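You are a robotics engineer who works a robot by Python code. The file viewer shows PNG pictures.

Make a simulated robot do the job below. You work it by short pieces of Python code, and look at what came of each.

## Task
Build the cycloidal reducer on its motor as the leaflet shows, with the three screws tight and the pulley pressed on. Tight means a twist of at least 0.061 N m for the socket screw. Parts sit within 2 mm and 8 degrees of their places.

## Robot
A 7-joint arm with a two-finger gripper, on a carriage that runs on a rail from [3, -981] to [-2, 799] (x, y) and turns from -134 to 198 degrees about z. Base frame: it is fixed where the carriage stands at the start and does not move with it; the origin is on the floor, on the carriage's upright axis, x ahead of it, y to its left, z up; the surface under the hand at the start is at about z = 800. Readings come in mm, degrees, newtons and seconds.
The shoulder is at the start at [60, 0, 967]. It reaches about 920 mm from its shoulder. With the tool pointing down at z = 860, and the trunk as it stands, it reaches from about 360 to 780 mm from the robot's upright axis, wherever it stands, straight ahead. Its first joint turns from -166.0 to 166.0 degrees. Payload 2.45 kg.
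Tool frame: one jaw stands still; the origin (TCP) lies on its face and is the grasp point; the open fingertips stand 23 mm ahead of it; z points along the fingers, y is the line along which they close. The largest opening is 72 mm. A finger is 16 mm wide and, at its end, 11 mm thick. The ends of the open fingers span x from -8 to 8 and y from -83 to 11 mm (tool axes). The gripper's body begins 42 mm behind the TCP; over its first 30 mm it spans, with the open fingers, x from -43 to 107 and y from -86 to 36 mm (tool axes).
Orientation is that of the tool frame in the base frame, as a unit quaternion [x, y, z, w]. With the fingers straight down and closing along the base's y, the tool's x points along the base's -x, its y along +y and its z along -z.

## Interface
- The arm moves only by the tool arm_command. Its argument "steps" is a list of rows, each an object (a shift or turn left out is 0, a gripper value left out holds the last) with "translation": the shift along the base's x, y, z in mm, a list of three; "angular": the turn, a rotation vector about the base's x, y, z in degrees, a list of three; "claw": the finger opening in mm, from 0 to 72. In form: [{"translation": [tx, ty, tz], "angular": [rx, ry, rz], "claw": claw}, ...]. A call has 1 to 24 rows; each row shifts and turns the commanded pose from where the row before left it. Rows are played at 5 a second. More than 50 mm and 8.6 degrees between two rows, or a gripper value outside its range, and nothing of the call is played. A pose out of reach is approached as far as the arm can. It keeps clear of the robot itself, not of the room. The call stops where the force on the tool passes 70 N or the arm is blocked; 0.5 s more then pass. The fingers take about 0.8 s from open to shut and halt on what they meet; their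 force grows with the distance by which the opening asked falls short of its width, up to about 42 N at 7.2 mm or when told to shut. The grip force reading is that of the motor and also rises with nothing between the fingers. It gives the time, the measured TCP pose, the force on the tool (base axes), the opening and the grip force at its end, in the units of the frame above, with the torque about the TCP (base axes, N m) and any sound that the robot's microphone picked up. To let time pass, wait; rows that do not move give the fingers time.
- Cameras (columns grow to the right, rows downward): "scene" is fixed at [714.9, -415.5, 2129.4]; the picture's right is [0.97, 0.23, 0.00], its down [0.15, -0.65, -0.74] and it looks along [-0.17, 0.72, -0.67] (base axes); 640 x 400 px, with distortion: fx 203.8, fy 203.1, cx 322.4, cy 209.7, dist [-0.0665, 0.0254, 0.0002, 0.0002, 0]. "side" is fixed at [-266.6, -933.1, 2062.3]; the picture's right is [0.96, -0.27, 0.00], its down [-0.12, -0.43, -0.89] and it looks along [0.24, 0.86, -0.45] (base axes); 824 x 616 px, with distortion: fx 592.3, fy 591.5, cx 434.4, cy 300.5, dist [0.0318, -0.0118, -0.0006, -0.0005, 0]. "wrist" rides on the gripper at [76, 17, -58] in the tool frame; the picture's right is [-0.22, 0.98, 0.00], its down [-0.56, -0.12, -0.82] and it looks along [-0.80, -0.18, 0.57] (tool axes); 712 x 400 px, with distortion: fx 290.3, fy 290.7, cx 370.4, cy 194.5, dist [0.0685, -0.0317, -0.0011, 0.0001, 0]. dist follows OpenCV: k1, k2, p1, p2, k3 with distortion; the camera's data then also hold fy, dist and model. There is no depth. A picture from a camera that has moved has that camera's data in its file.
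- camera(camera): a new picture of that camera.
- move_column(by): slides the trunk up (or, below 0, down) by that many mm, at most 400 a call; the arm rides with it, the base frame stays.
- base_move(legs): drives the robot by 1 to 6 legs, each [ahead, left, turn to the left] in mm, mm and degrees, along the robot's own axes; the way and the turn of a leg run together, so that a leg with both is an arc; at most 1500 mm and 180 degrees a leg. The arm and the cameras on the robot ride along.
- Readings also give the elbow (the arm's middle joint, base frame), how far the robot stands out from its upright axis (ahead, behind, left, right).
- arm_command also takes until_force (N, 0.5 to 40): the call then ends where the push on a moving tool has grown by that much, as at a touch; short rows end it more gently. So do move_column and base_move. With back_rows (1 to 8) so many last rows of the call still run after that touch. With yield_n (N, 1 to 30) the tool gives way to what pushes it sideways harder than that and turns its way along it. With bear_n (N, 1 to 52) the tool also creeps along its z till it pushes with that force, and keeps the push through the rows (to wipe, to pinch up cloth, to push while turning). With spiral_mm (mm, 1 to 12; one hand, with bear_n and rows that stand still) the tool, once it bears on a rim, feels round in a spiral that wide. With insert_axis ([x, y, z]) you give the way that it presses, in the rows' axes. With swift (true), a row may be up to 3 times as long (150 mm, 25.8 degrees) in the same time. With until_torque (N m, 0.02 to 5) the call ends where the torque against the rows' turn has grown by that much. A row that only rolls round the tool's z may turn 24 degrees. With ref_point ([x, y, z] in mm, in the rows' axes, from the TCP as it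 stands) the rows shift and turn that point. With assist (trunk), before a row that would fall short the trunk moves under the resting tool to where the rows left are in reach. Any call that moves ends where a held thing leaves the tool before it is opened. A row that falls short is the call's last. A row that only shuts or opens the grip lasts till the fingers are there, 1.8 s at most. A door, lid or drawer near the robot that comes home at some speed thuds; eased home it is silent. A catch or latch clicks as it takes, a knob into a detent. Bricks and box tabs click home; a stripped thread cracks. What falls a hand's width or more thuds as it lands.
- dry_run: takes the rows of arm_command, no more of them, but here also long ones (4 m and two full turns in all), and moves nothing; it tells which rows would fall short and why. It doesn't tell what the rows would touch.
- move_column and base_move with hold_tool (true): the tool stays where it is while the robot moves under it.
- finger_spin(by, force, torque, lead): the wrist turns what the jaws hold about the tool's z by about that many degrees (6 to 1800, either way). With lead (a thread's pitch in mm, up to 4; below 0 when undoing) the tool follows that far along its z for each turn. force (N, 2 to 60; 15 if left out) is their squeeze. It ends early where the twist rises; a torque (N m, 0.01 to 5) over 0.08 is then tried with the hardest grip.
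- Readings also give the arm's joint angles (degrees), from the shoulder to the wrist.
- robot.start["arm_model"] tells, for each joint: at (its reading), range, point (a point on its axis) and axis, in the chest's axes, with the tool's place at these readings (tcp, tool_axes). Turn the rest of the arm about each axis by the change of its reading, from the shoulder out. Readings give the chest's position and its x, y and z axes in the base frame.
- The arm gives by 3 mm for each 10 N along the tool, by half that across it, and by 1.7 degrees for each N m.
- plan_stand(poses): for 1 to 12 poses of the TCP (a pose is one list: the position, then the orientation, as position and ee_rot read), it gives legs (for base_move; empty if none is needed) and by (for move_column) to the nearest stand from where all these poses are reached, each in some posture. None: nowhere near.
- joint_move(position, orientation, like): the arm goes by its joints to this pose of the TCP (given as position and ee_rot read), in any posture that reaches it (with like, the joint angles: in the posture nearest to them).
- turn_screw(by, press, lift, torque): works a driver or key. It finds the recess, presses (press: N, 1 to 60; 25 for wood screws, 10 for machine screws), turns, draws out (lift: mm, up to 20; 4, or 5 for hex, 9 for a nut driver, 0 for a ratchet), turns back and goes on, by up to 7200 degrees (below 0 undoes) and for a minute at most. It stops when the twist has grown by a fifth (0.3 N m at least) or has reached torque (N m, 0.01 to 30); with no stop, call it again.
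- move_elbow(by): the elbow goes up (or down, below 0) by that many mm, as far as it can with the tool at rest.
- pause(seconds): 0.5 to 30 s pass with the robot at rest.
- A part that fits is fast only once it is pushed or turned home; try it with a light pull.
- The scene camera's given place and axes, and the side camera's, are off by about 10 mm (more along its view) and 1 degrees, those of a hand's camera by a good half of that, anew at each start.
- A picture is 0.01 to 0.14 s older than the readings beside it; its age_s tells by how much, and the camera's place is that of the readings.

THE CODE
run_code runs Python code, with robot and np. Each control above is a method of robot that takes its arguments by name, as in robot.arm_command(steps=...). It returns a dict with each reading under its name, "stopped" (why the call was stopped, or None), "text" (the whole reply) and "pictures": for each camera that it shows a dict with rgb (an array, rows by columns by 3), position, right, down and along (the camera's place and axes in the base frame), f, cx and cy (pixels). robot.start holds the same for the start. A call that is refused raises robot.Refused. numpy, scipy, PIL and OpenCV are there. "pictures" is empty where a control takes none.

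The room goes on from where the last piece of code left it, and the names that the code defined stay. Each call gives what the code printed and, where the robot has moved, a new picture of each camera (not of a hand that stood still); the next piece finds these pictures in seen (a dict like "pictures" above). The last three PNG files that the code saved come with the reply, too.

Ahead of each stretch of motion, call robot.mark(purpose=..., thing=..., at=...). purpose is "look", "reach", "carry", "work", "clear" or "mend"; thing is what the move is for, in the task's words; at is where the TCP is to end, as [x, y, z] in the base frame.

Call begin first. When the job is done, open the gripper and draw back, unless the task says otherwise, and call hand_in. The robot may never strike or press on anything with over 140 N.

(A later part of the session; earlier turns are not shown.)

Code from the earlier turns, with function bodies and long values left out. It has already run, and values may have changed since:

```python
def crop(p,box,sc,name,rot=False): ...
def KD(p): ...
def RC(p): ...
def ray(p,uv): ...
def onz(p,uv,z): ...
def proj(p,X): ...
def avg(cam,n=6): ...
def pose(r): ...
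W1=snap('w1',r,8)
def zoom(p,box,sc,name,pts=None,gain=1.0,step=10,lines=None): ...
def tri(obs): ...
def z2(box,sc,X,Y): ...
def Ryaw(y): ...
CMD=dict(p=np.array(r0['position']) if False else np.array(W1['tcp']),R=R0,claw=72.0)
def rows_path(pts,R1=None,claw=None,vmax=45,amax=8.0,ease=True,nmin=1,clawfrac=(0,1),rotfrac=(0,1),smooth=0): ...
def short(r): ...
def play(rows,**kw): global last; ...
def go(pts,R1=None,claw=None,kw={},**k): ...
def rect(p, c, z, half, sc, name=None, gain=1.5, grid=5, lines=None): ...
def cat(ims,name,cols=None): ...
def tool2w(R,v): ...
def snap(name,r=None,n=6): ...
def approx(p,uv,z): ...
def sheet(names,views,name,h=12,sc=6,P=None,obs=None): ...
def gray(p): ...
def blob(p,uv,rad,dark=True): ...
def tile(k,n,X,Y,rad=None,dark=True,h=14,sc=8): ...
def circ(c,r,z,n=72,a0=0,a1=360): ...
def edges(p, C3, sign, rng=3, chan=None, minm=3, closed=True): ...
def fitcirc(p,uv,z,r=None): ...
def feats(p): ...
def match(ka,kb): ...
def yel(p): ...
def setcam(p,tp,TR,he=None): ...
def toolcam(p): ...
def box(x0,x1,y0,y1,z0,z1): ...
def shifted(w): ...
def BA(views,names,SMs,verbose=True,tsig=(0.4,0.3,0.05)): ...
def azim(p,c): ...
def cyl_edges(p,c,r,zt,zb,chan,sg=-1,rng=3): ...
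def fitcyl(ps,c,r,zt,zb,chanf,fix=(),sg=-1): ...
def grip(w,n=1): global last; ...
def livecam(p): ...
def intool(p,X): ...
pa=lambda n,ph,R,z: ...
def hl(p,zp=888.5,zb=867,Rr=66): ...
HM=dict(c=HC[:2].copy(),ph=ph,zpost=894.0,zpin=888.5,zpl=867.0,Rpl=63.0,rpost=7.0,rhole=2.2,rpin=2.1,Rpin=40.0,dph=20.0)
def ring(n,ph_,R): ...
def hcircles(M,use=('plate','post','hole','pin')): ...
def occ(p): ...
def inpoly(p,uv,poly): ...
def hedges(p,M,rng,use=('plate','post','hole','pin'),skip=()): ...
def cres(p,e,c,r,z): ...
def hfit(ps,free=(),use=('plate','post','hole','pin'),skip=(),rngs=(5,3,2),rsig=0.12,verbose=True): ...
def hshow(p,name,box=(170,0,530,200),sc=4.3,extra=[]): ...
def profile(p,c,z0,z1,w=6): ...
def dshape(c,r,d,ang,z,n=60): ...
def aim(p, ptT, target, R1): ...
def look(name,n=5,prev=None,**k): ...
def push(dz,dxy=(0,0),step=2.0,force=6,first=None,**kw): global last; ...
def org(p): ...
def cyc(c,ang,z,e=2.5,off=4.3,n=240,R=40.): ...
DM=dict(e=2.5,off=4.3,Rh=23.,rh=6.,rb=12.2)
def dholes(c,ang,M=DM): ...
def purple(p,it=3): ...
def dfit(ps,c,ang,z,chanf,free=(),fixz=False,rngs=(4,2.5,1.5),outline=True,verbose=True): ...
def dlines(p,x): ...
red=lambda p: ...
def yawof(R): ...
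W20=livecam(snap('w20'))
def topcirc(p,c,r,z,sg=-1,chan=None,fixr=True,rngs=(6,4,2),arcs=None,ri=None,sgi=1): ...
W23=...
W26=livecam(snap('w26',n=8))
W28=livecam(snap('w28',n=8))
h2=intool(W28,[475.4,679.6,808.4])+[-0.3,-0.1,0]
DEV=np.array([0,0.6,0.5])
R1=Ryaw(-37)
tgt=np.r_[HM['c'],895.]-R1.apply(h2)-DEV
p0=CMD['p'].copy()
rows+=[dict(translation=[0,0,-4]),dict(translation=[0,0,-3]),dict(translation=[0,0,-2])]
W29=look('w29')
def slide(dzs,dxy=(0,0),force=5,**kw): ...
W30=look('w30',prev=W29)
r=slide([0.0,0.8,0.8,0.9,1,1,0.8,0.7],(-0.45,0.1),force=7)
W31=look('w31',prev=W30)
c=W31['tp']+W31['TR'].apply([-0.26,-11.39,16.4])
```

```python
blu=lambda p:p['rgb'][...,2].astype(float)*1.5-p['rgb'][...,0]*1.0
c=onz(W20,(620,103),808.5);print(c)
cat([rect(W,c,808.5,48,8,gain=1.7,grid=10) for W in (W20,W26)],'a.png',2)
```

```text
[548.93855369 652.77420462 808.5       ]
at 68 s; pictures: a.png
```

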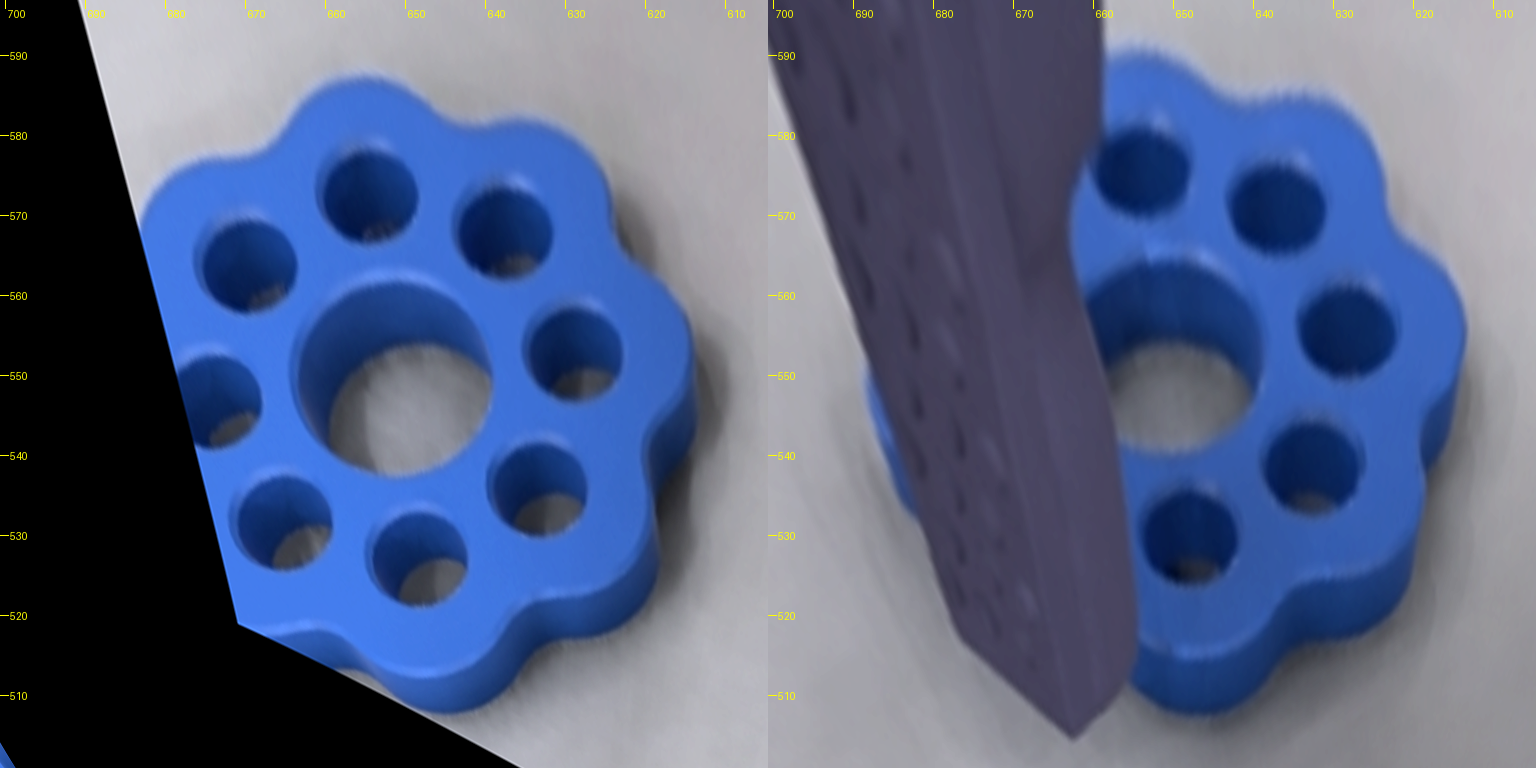

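```python
DM['hp']=22.5
def dholes(c,ang,M=DM): return [np.array(c[:2])+M['Rh']*np.array([np.cos(np.radians(ang+M['hp']+45*i)),np.sin(np.radians(ang+M['hp']+45*i))]) for i in range(8)]
BD=dfit([W20],(550,651.4),30.0,808.5,blu,rngs=(4,2.5,1.5))
robot.mark(purpose='clear',thing='steel eccentric cam',at=[583,293,940])
play([dict(claw=28.)])
p0=CMD['p'].copy();sh=CMD['R'].apply([0,0.8,0])
rows1,p1,_=rows_path([p0+sh+[0,0,3],p0+sh+[0,0,22]],vmax=12,ease=False)
play(rows1);CMD['p']=p1
W32=look('w32',n=5,prev=W31)
x,m,n=topcirc(W32,HM['c']+[0,2.4],11.9,886.4,rngs=(3,2),sg=0,fixr=False);print(x[:2]-HM['c'],x[2],m,n)
rect(W32,HM['c'],886.4,20,22,'b.png',lines=[circ(x,x[2],0,60)])
R1=Ryaw(BD[2]-22.5-45)
tgt=np.array([BD[0],BD[1],850.])+R1.apply([21.5,32.5,0])
robot.mark(purpose='reach',thing='blue cycloidal disc',at=[float(tgt[0]),float(tgt[1]),827])
r=go([p1+[0,5,14],[560,520,925],[tgt[0],tgt[1]-8,880],tgt+[0,0,5],tgt],R1,claw=67,smooth=40,clawfrac=(0.15,1),rotfrac=(0.08,0.9))
W33=livecam(snap('w33'))
x=dfit([W33],BD,BD[2],BD[3],blu,free=('off','rh','rb'),rngs=(6,4,2.5,1.5))
zoom(W33,(190,40,450,230),6,'a.png',lines=dlines(W33,x));
print(intool(W33,[x[0],x[1],x[3]]))
```

```text
disc [550.66 651.85  30.21 807.6 ] med res 0.20 n 435
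dev [ 0.51 -0.52  1.51  0.03  0.16 -0.07] sd [0.07 0.07 0.05] plate:65/0.15 post0:28/0.11 hole0:20/0.11 post2:20/0.21 hole2:20/0.20 pin1:5/0.06 pin2:5/0.92 pin3:9/0.37 pin4:14/0.26 pin5:9/0.41
[0.06859129 2.09640318] 12.175800311537058 0.1453724988290918 68
12 rows t72.2 pos [553.5, 692.3, 850.0] F [0.1, -0.3, 0.0] T [0.0, -0.02, 0.0] w 66.8 gf 0.1 stop None
disc [551.43 649.99  29.71 807.47   4.5    5.97  12.28] med res 0.12 n 452
[-23.24061257 -33.51089261  42.53390088]
at 72 s; pictures: scene, wrist, side, b.png, a.png
```

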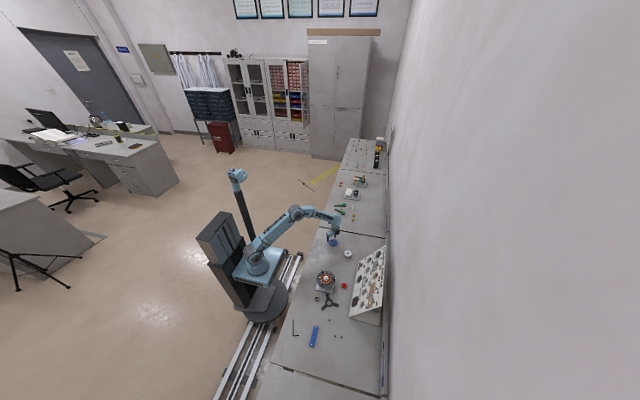

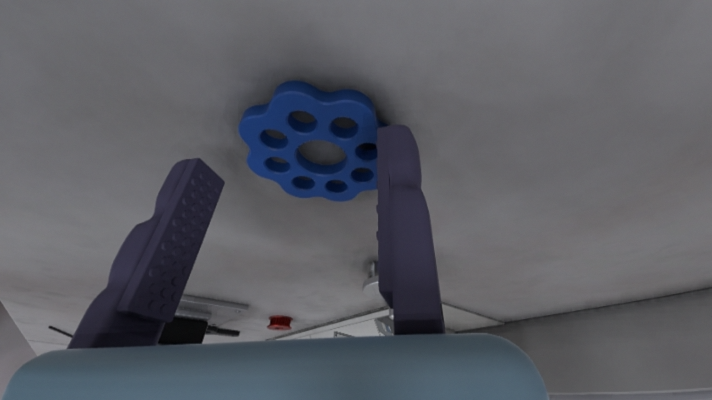

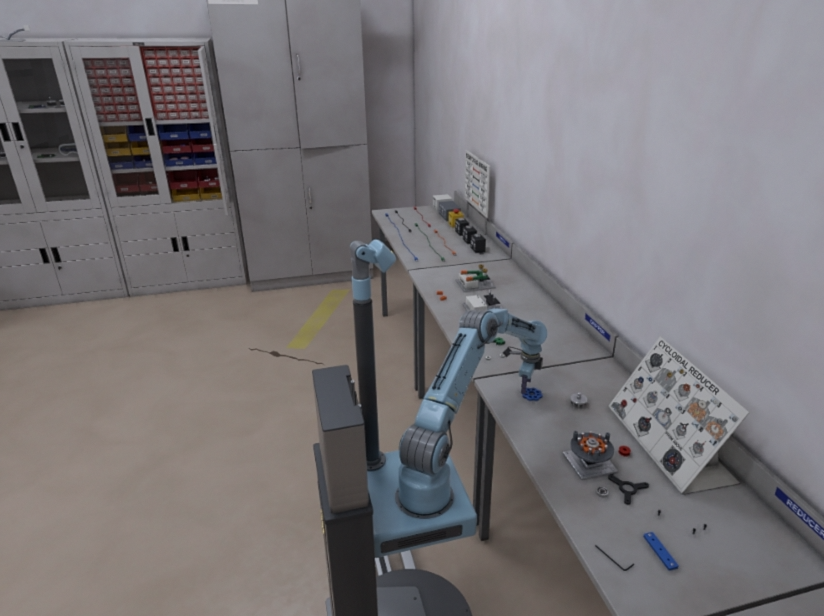

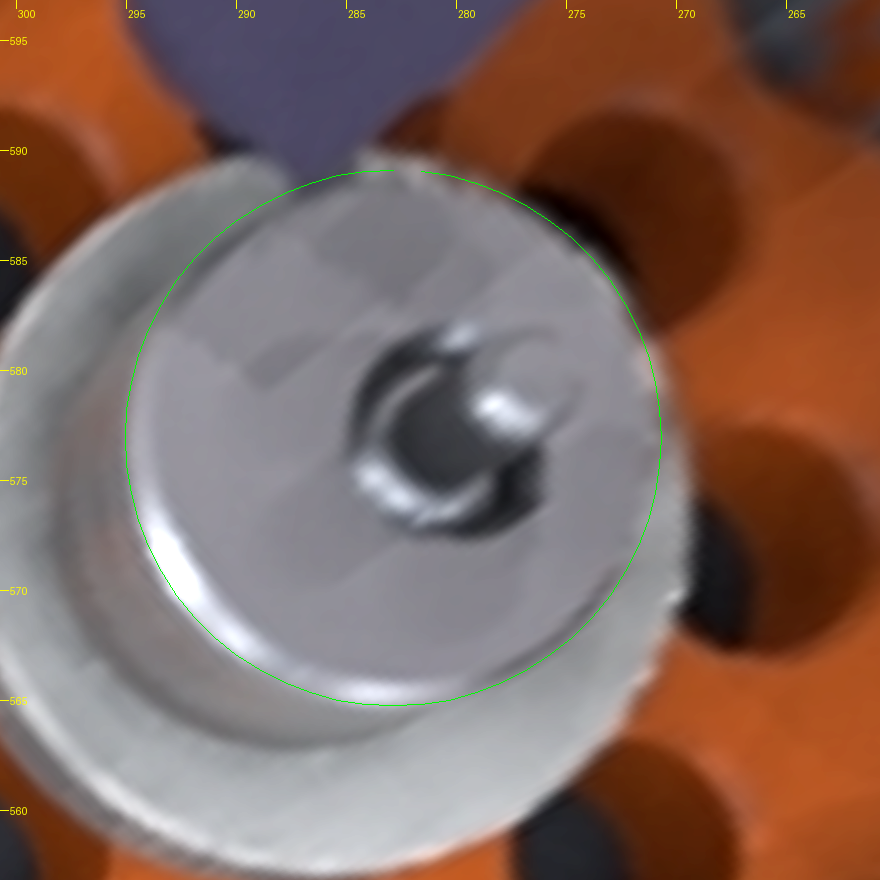

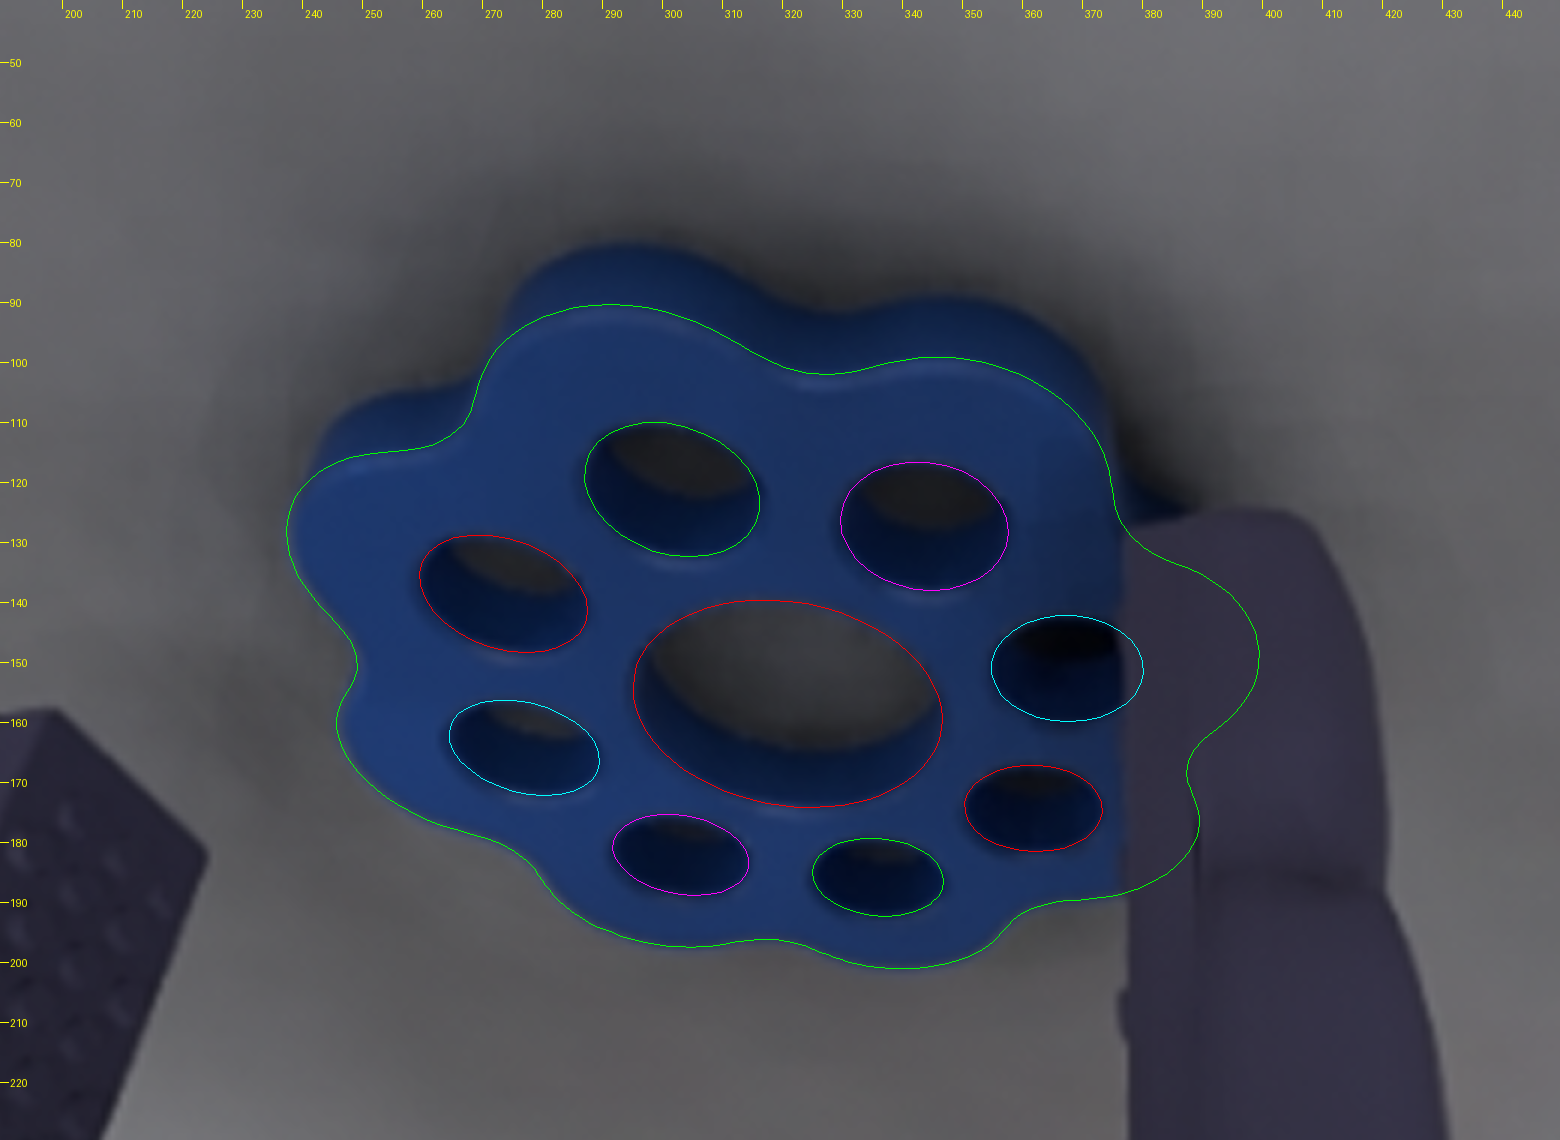

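```python
BD1=x.copy()
R1=Ryaw(x[2]-22.5-45)
tgt=np.array([551.2,650.5,x[3]+19.1])+R1.apply([21.5,32.0,0])
go(tgt+[0,0,7],R1,vmax=10)
push(-7,step=3.5,force=4)
W34=livecam(snap('w34',n=4))
x=dfit([W34],BD1,BD1[2],BD1[3],blu,free=('off','rh','rb'),rngs=(5,3,1.5))
tt=intool(W34,[x[0],x[1],x[3]]);print(tt)
zoom(W34,(180,90,450,260),5.5,'a.png',lines=dlines(W34,x));
```

```text
2 rows t72.9 pos [553.9, 688.0, 835.5] F [-0.5, 0.0, -0.6] T [0.02, 0.0, -0.01] w 66.8 gf 0.0 stop None
t73.7 pos [555.1, 689.8, 827.9] F [0.5, 0.3, -0.4] T [0.04, 0.03, -0.02] w 66.8 gf 0.0 stop None
disc [551.01 651.72  29.84 807.3    4.55   5.91  12.19] med res 0.16 n 428
[-20.60483301 -31.15312646  19.27090676]
at 74 s; pictures: scene, wrist, side, a.png
```

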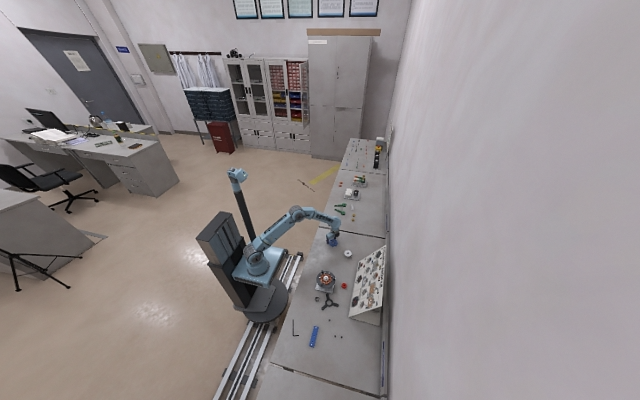

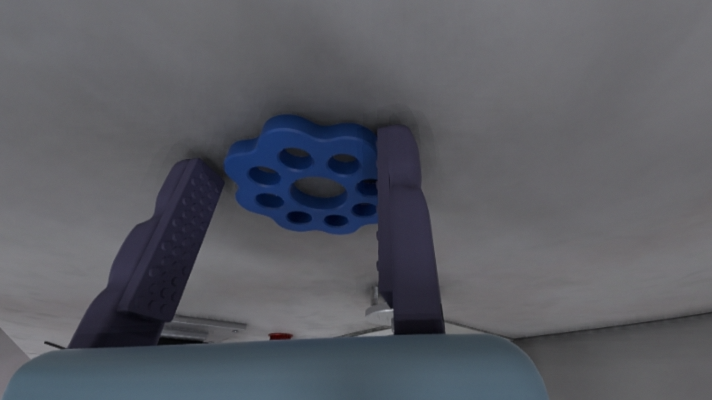

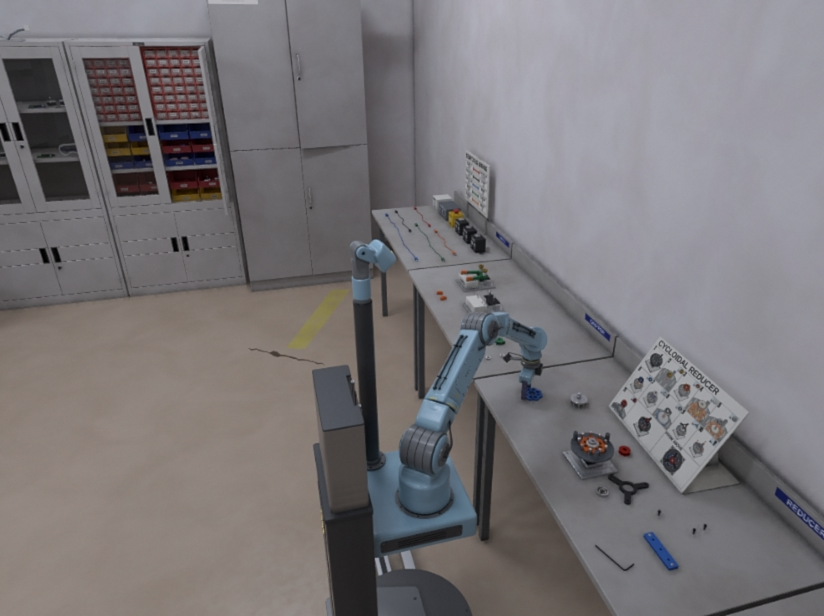

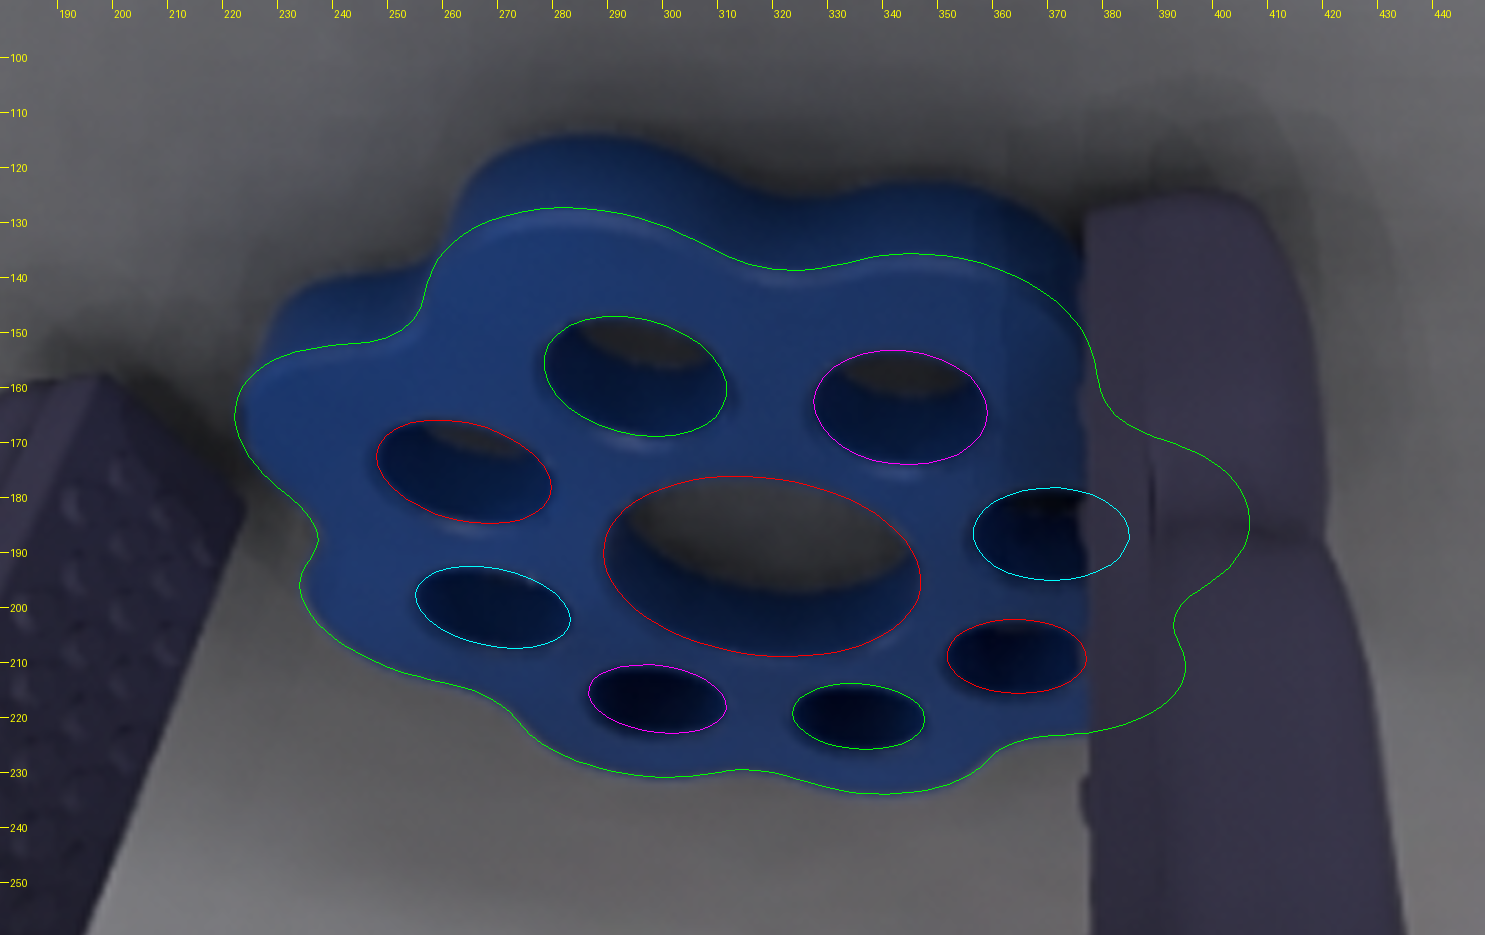

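```python
d=CMD['R'].apply([21.4+tt[0],0,0])
play([dict(translation=[float(v) for v in d],claw=63.0),dict(claw=63.0)]);CMD['p']=CMD['p']+d
r=grip(52,2)
W35=livecam(snap('w35',n=4))
x=dfit([W35],x,x[2],x[3],blu,free=('off','rh','rb'),rngs=(6,4,2.5,1.5))
dT=intool(W35,[x[0],x[1],x[3]]);dA=x[2]-yawof(CMD['R']);print(dT,dA)
assert 58<r['width']<60.5
DT2=HM['c']+[0.0,2.35]
R1=Ryaw(22.8-dA)
DEV=np.array([-0.2,0.2,1.0])
tgt=np.r_[DT2,900.0]-R1.apply(dT)-DEV;print(tgt)
robot.mark(purpose='carry',thing='blue cycloidal disc',at=[float(tgt[0]),float(tgt[1]),912.])
p0=CMD['p'].copy()
rows,p1,_=rows_path([p0+[1,-8,85],[tgt[0]-3,tgt[1]+70,942],tgt+[0,0,12]],R1,smooth=50,vmax=36,rotfrac=(0.1,0.9))
rows+=[dict(translation=[0,0,-z]) for z in(4,4,2.5,1.5)]
r=play(rows);CMD['p']=tgt;CMD['R']=R1;print(len(rows),short(r))
W36=look('w36',n=6)
c=W36['tp']+W36['TR'].apply(dT)
x=dfit([W36],c,yawof(W36['TR'])+dA,c[2],blu,free=('off','rh','rb'),rngs=(4,2.5,1.5))
print(intool(W36,[x[0],x[1],x[3]]),x[:2]-DT2,c-np.r_[DT2,0])
hshow(W36,'a.png',box=(120,0,520,260),sc=3.9,extra=dlines(W36,x))
```

```text
t75.5 pos [553.7, 688.9, 827.9] F [0.0, -0.8, 0.6] T [-0.02, 0.02, 0.02] w 59.2 gf 40.7 stop None
disc [551.97 652.72  29.65 807.25   4.52   5.92  12.16] med res 0.19 n 417
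[-21.54041646 -29.77051618  19.31297927] 67.43955996324449
[582.63299225 319.2383729  918.31297927]
18 t79.5 pos [581.5, 318.5, 918.2] F [-0.1, -0.1, -0.4] T [0.0, -0.01, 0.0] w 59.2 gf 41.0 stop None
dev [-0.87 -0.82  1.2   0.06  0.06  0.04] sd [0.05 0.06 0.07] plate:63/0.14 post0:13/0.21 hole0:7/0.13 post1:28/0.16 hole1:19/0.21 post2:26/0.19 hole2:20/0.38
disc [576.23 281.93  22.81 900.06   4.55   5.94  12.18] med res 0.17 n 404
[-21.70618511 -29.87131171  19.42783529] [-0.61497066 -1.18994564] [ -0.66211733  -1.00189447 900.17270247]
at 80 s; pictures: scene, wrist, side, a.png
```

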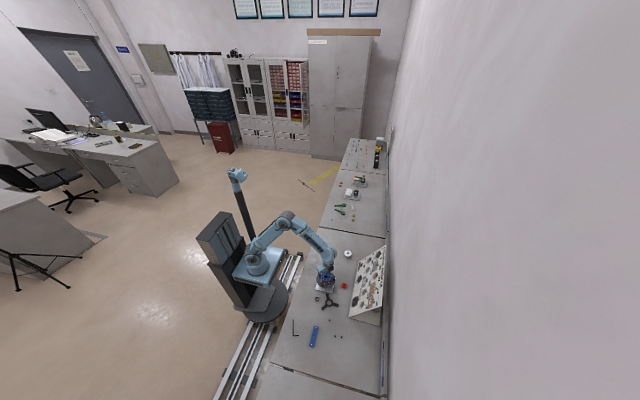

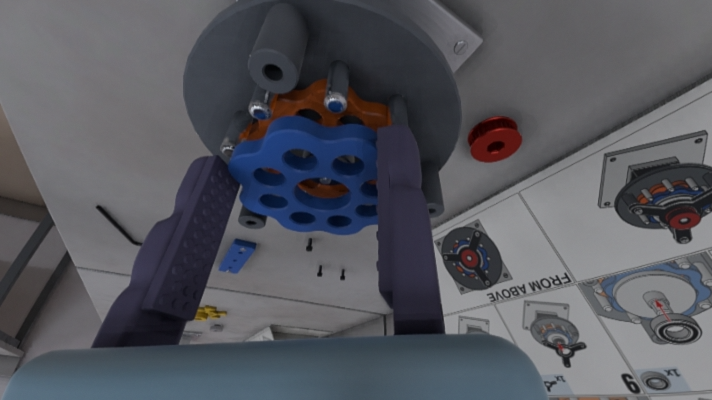

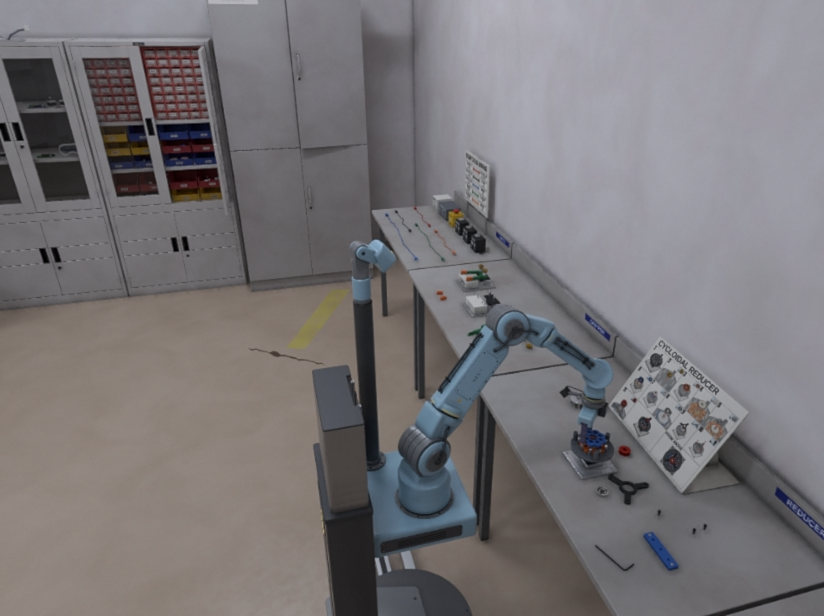

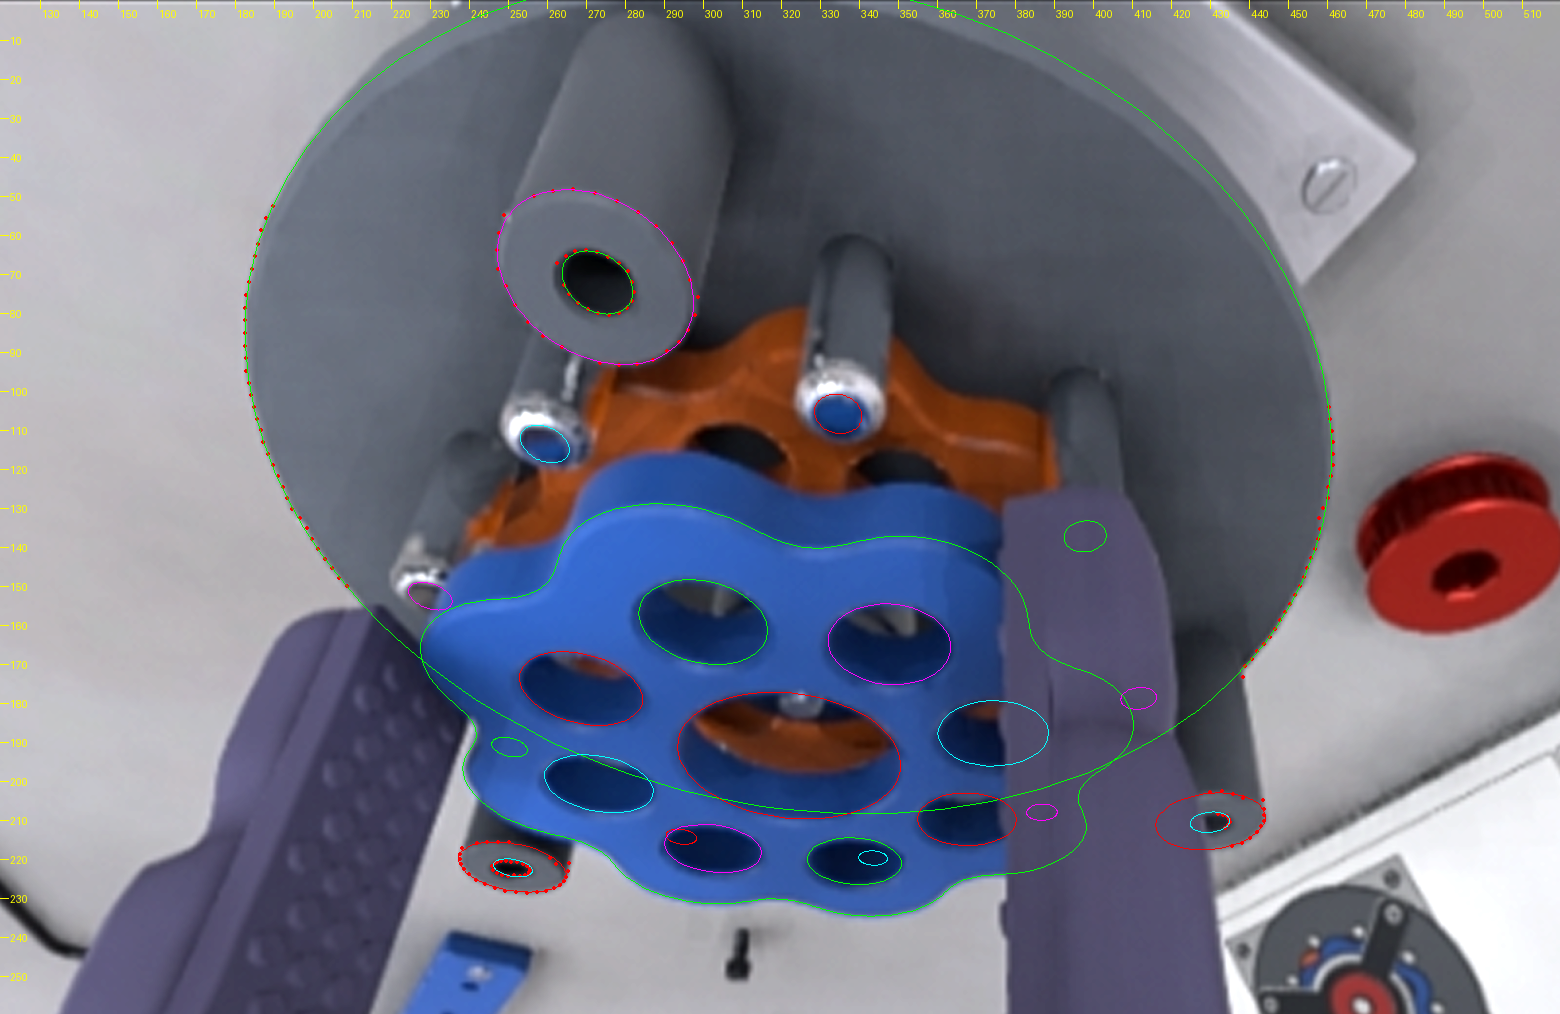

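```python
dT=np.array([-21.62,-29.82,19.37])
e=W36['tp']+W36['TR'].apply(dT)-np.r_[DT2,0]
r=slide([1.2,1.2,1.1],(-e[0],-e[1]),force=4)
W37=look('w37',n=4,prev=W36)
e=W37['tp']+W37['TR'].apply(dT)-np.r_[DT2,0];print(e)
if np.abs(e[:2]).max()<0.7:
    dz=e[2]-892.4
    r=slide([dz/5]*5,(-e[0],-e[1]),force=4)
    W38=look('w38',n=4,prev=W37)
    e=W38['tp']+W38['TR'].apply(dT)-np.r_[DT2,0];print(e)
    c=e+np.r_[DT2,0]
    x=dfit([W38],c,yawof(W38['TR'])+dA,c[2],blu,free=('off','rh','rb'),rngs=(2.5,1.5));print(intool(W38,[x[0],x[1],x[3]]))
    hshow(W38,'a.png',box=(120,0,520,260),sc=3.9,extra=dlines(W38,x))
```

```text
t80.5 pos [582.7, 320.9, 915.0] F [0.6, -0.1, 0.2] T [-0.04, -0.05, 0.0] w 59.2 gf 41.3 stop None
dev [-0.72  0.31  1.68  0.1   0.08  0.01] sd [0.05 0.06 0.07] plate:60/0.16 post0:8/0.09 post1:22/0.20 hole1:19/0.13 post2:29/0.21 hole2:20/0.18 pin3:10/0.49
[  0.1276144    1.15060513 897.06203991]
at 80 s; pictures: scene, wrist, side
```

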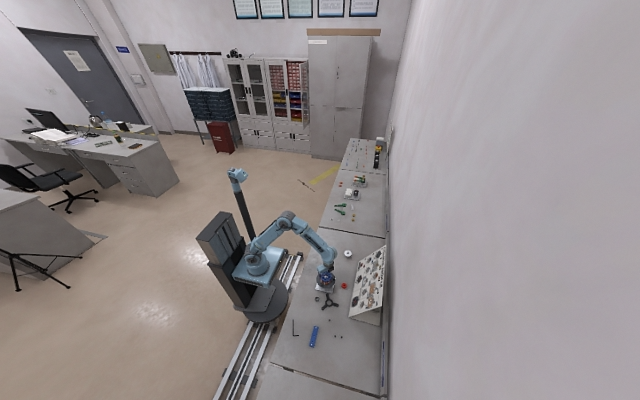

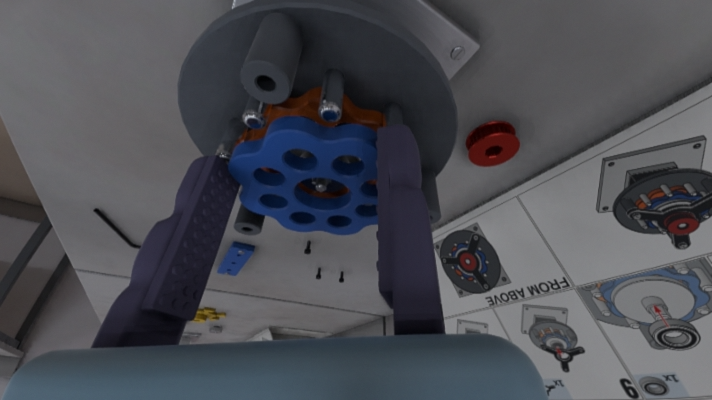

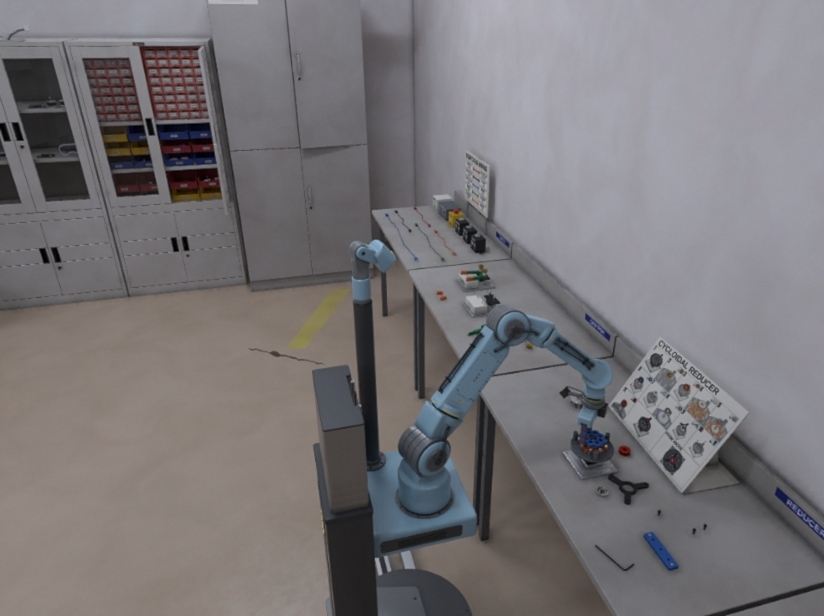

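```python
r=slide([0.3,1.0,0.9],(-0.25,-1.05),force=4)
W37=look('w37b',n=4,prev=W37)
e=W37['tp']+W37['TR'].apply(dT)-np.r_[DT2,0];print(e)
if np.abs(e[:2]).max()<0.6:
    dz=e[2]-892.4
    r=slide([dz/3]*3,(-e[0]*0.7,-e[1]*0.7),force=4)
    W38=look('w38',n=4,prev=W37)
    e=W38['tp']+W38['TR'].apply(dT)-np.r_[DT2,0];print(e)
    c=e+np.r_[DT2,0]
    x=dfit([W38],c,yawof(W38['TR'])+dA,c[2],blu,free=('off','rh','rb'),rngs=(2.5,1.5));print(intool(W38,[x[0],x[1],x[3]]))
    hshow(W38,'a.png',box=(120,0,520,260),sc=3.9,extra=dlines(W38,x))
```

```text
t81.3 pos [582.0, 319.8, 914.2] F [0.6, 0.2, -0.6] T [0.0, 0.0, 0.0] w 59.2 gf 40.7 stop None
dev [-0.03  0.38  1.45  0.06  0.07  0.03] sd [0.05 0.06 0.07] plate:60/0.17 post0:9/0.14 post1:23/0.18 hole1:19/0.13 post2:28/0.19 hole2:20/0.30 pin2:11/0.55
[  0.5810003    0.14433746 894.66064115]
t82.2 pos [582.3, 319.6, 912.0] F [0.4, 1.8, 0.7] T [0.01, -0.02, -0.03] w 59.2 gf 40.6 stop None
dev [-0.4  -0.02  1.49  0.09  0.04  0.04] sd [0.04 0.06 0.07] plate:60/0.19 post0:12/0.26 post1:23/0.14 hole1:20/0.14 post2:27/0.18 hole2:20/0.35 pin2:6/0.67
[ -0.18292935  -0.34349621 892.41442533]
disc [576.7  282.67  22.87 892.33   4.53   5.95  12.22] med res 0.18 n 406
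[-21.72758616 -29.86598115  19.45200798]
at 82 s; pictures: scene, wrist, side, a.png
```

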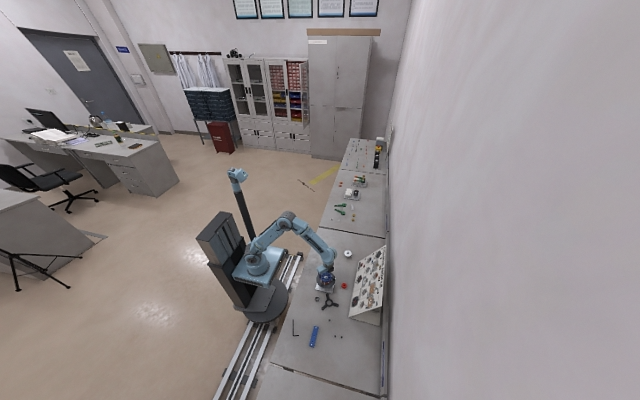

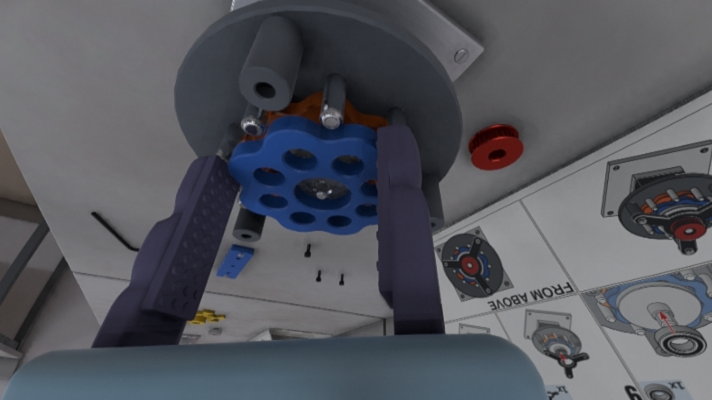

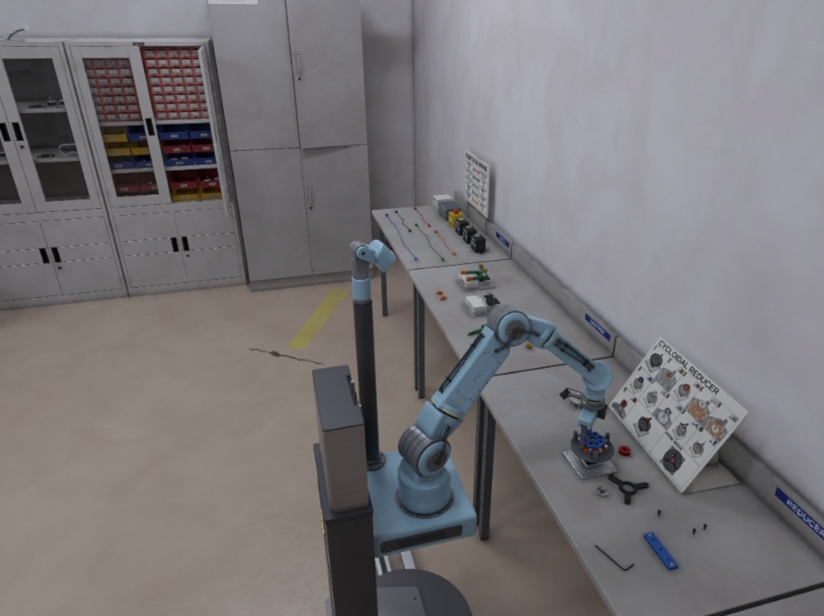

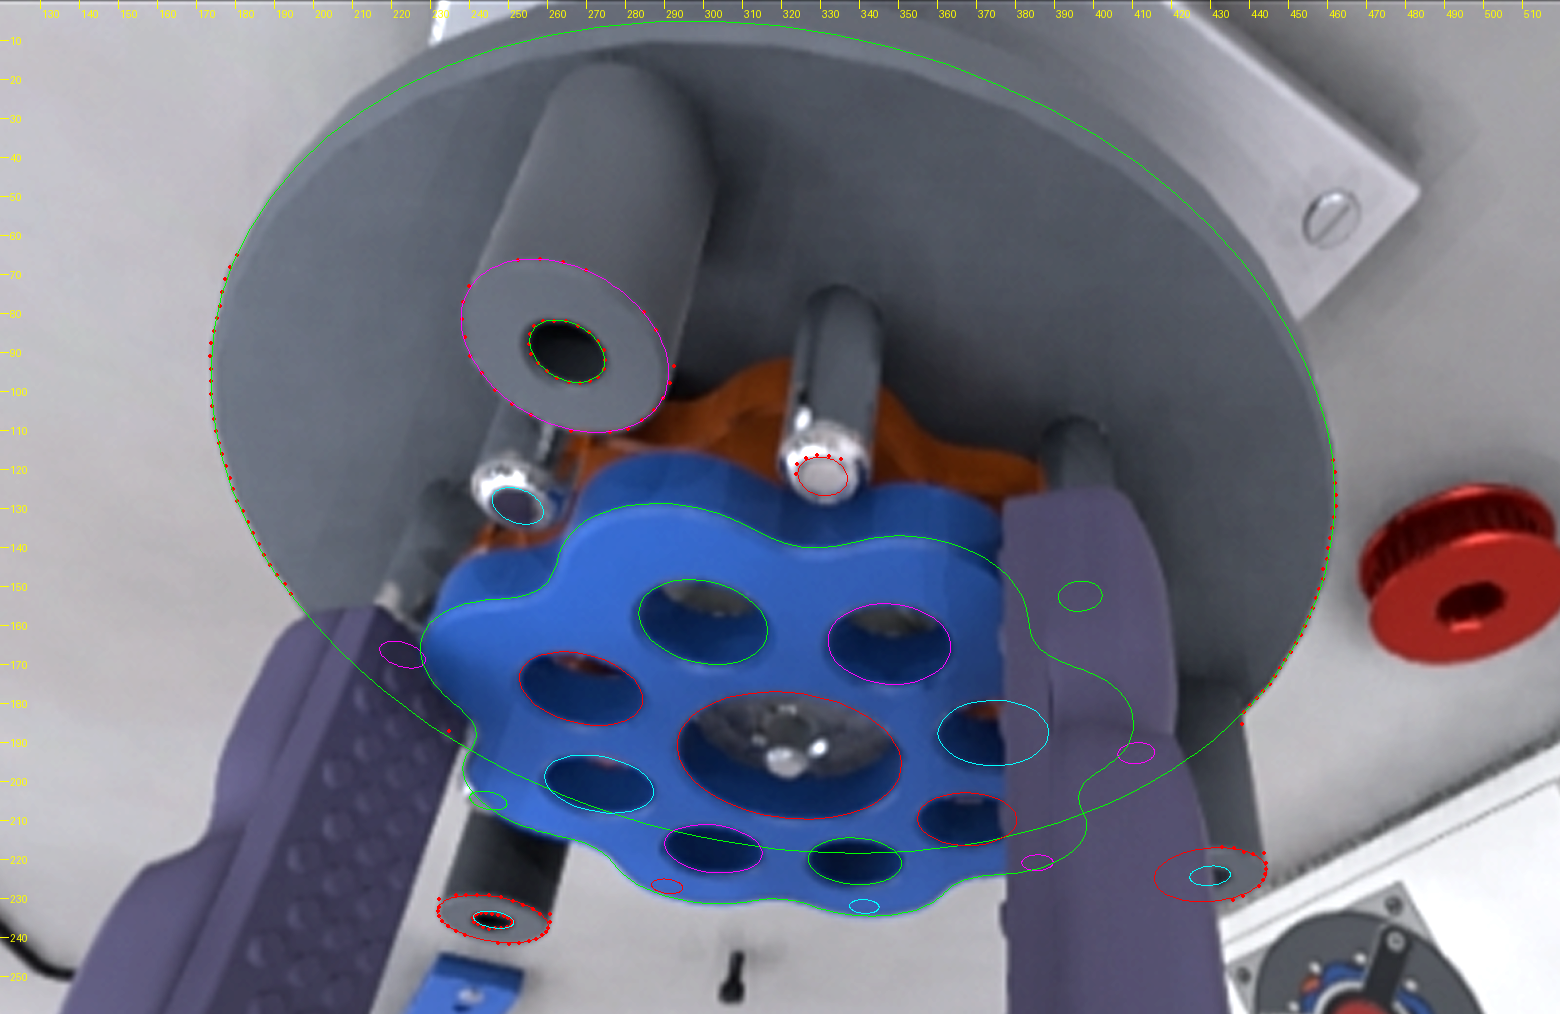

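```python
robot.mark(purpose='clear',thing='blue cycloidal disc',at=[582,320,935])
r=play([dict(translation=[0.15,0.3,0],claw=65.),dict(claw=65.)]);CMD['p']+=[0.15,0.3,0];print(short(r))
W39=look('w39',prev=W38)
x=dfit([W39],DT2,22.8,886.4,blu,rngs=(3,2.5,1.5),outline=False);BD_final=x.copy();print(x[:2]-HM['c'])
hshow(W39,'a.png',box=(120,0,520,260),sc=3.9,extra=dlines(W39,x))
cat([zoom(W1,(525,85,595,140),10,None,gain=1.6),zoom(W20,(430,240,510,325),8,None,gain=1.8),zoom(W23,(595,155,705,235),7,None,gain=1.6),zoom(W26,(0,195,105,300),7,None,gain=1.8)],'b.png',2)
```

```text
t83.2 pos [582.0, 319.3, 911.6] F [-0.3, 3.1, 0.7] T [0.03, -0.01, 0.03] w 65.0 gf 0.0 stop None
dev [ 0.09 -0.16  1.34  0.18  0.01  0.05] sd [0.04 0.07 0.07] plate:62/0.16 post0:7/0.57 post1:28/0.17 hole1:19/0.27 post2:27/0.24 hole2:20/0.46 pin2:6/0.55 pin3:8/0.49
disc [576.06 284.72  22.86 887.58] med res 0.45 n 52
[-0.77976747  3.94558886]
at 83 s; pictures: scene, wrist, side, a.png, b.png
```

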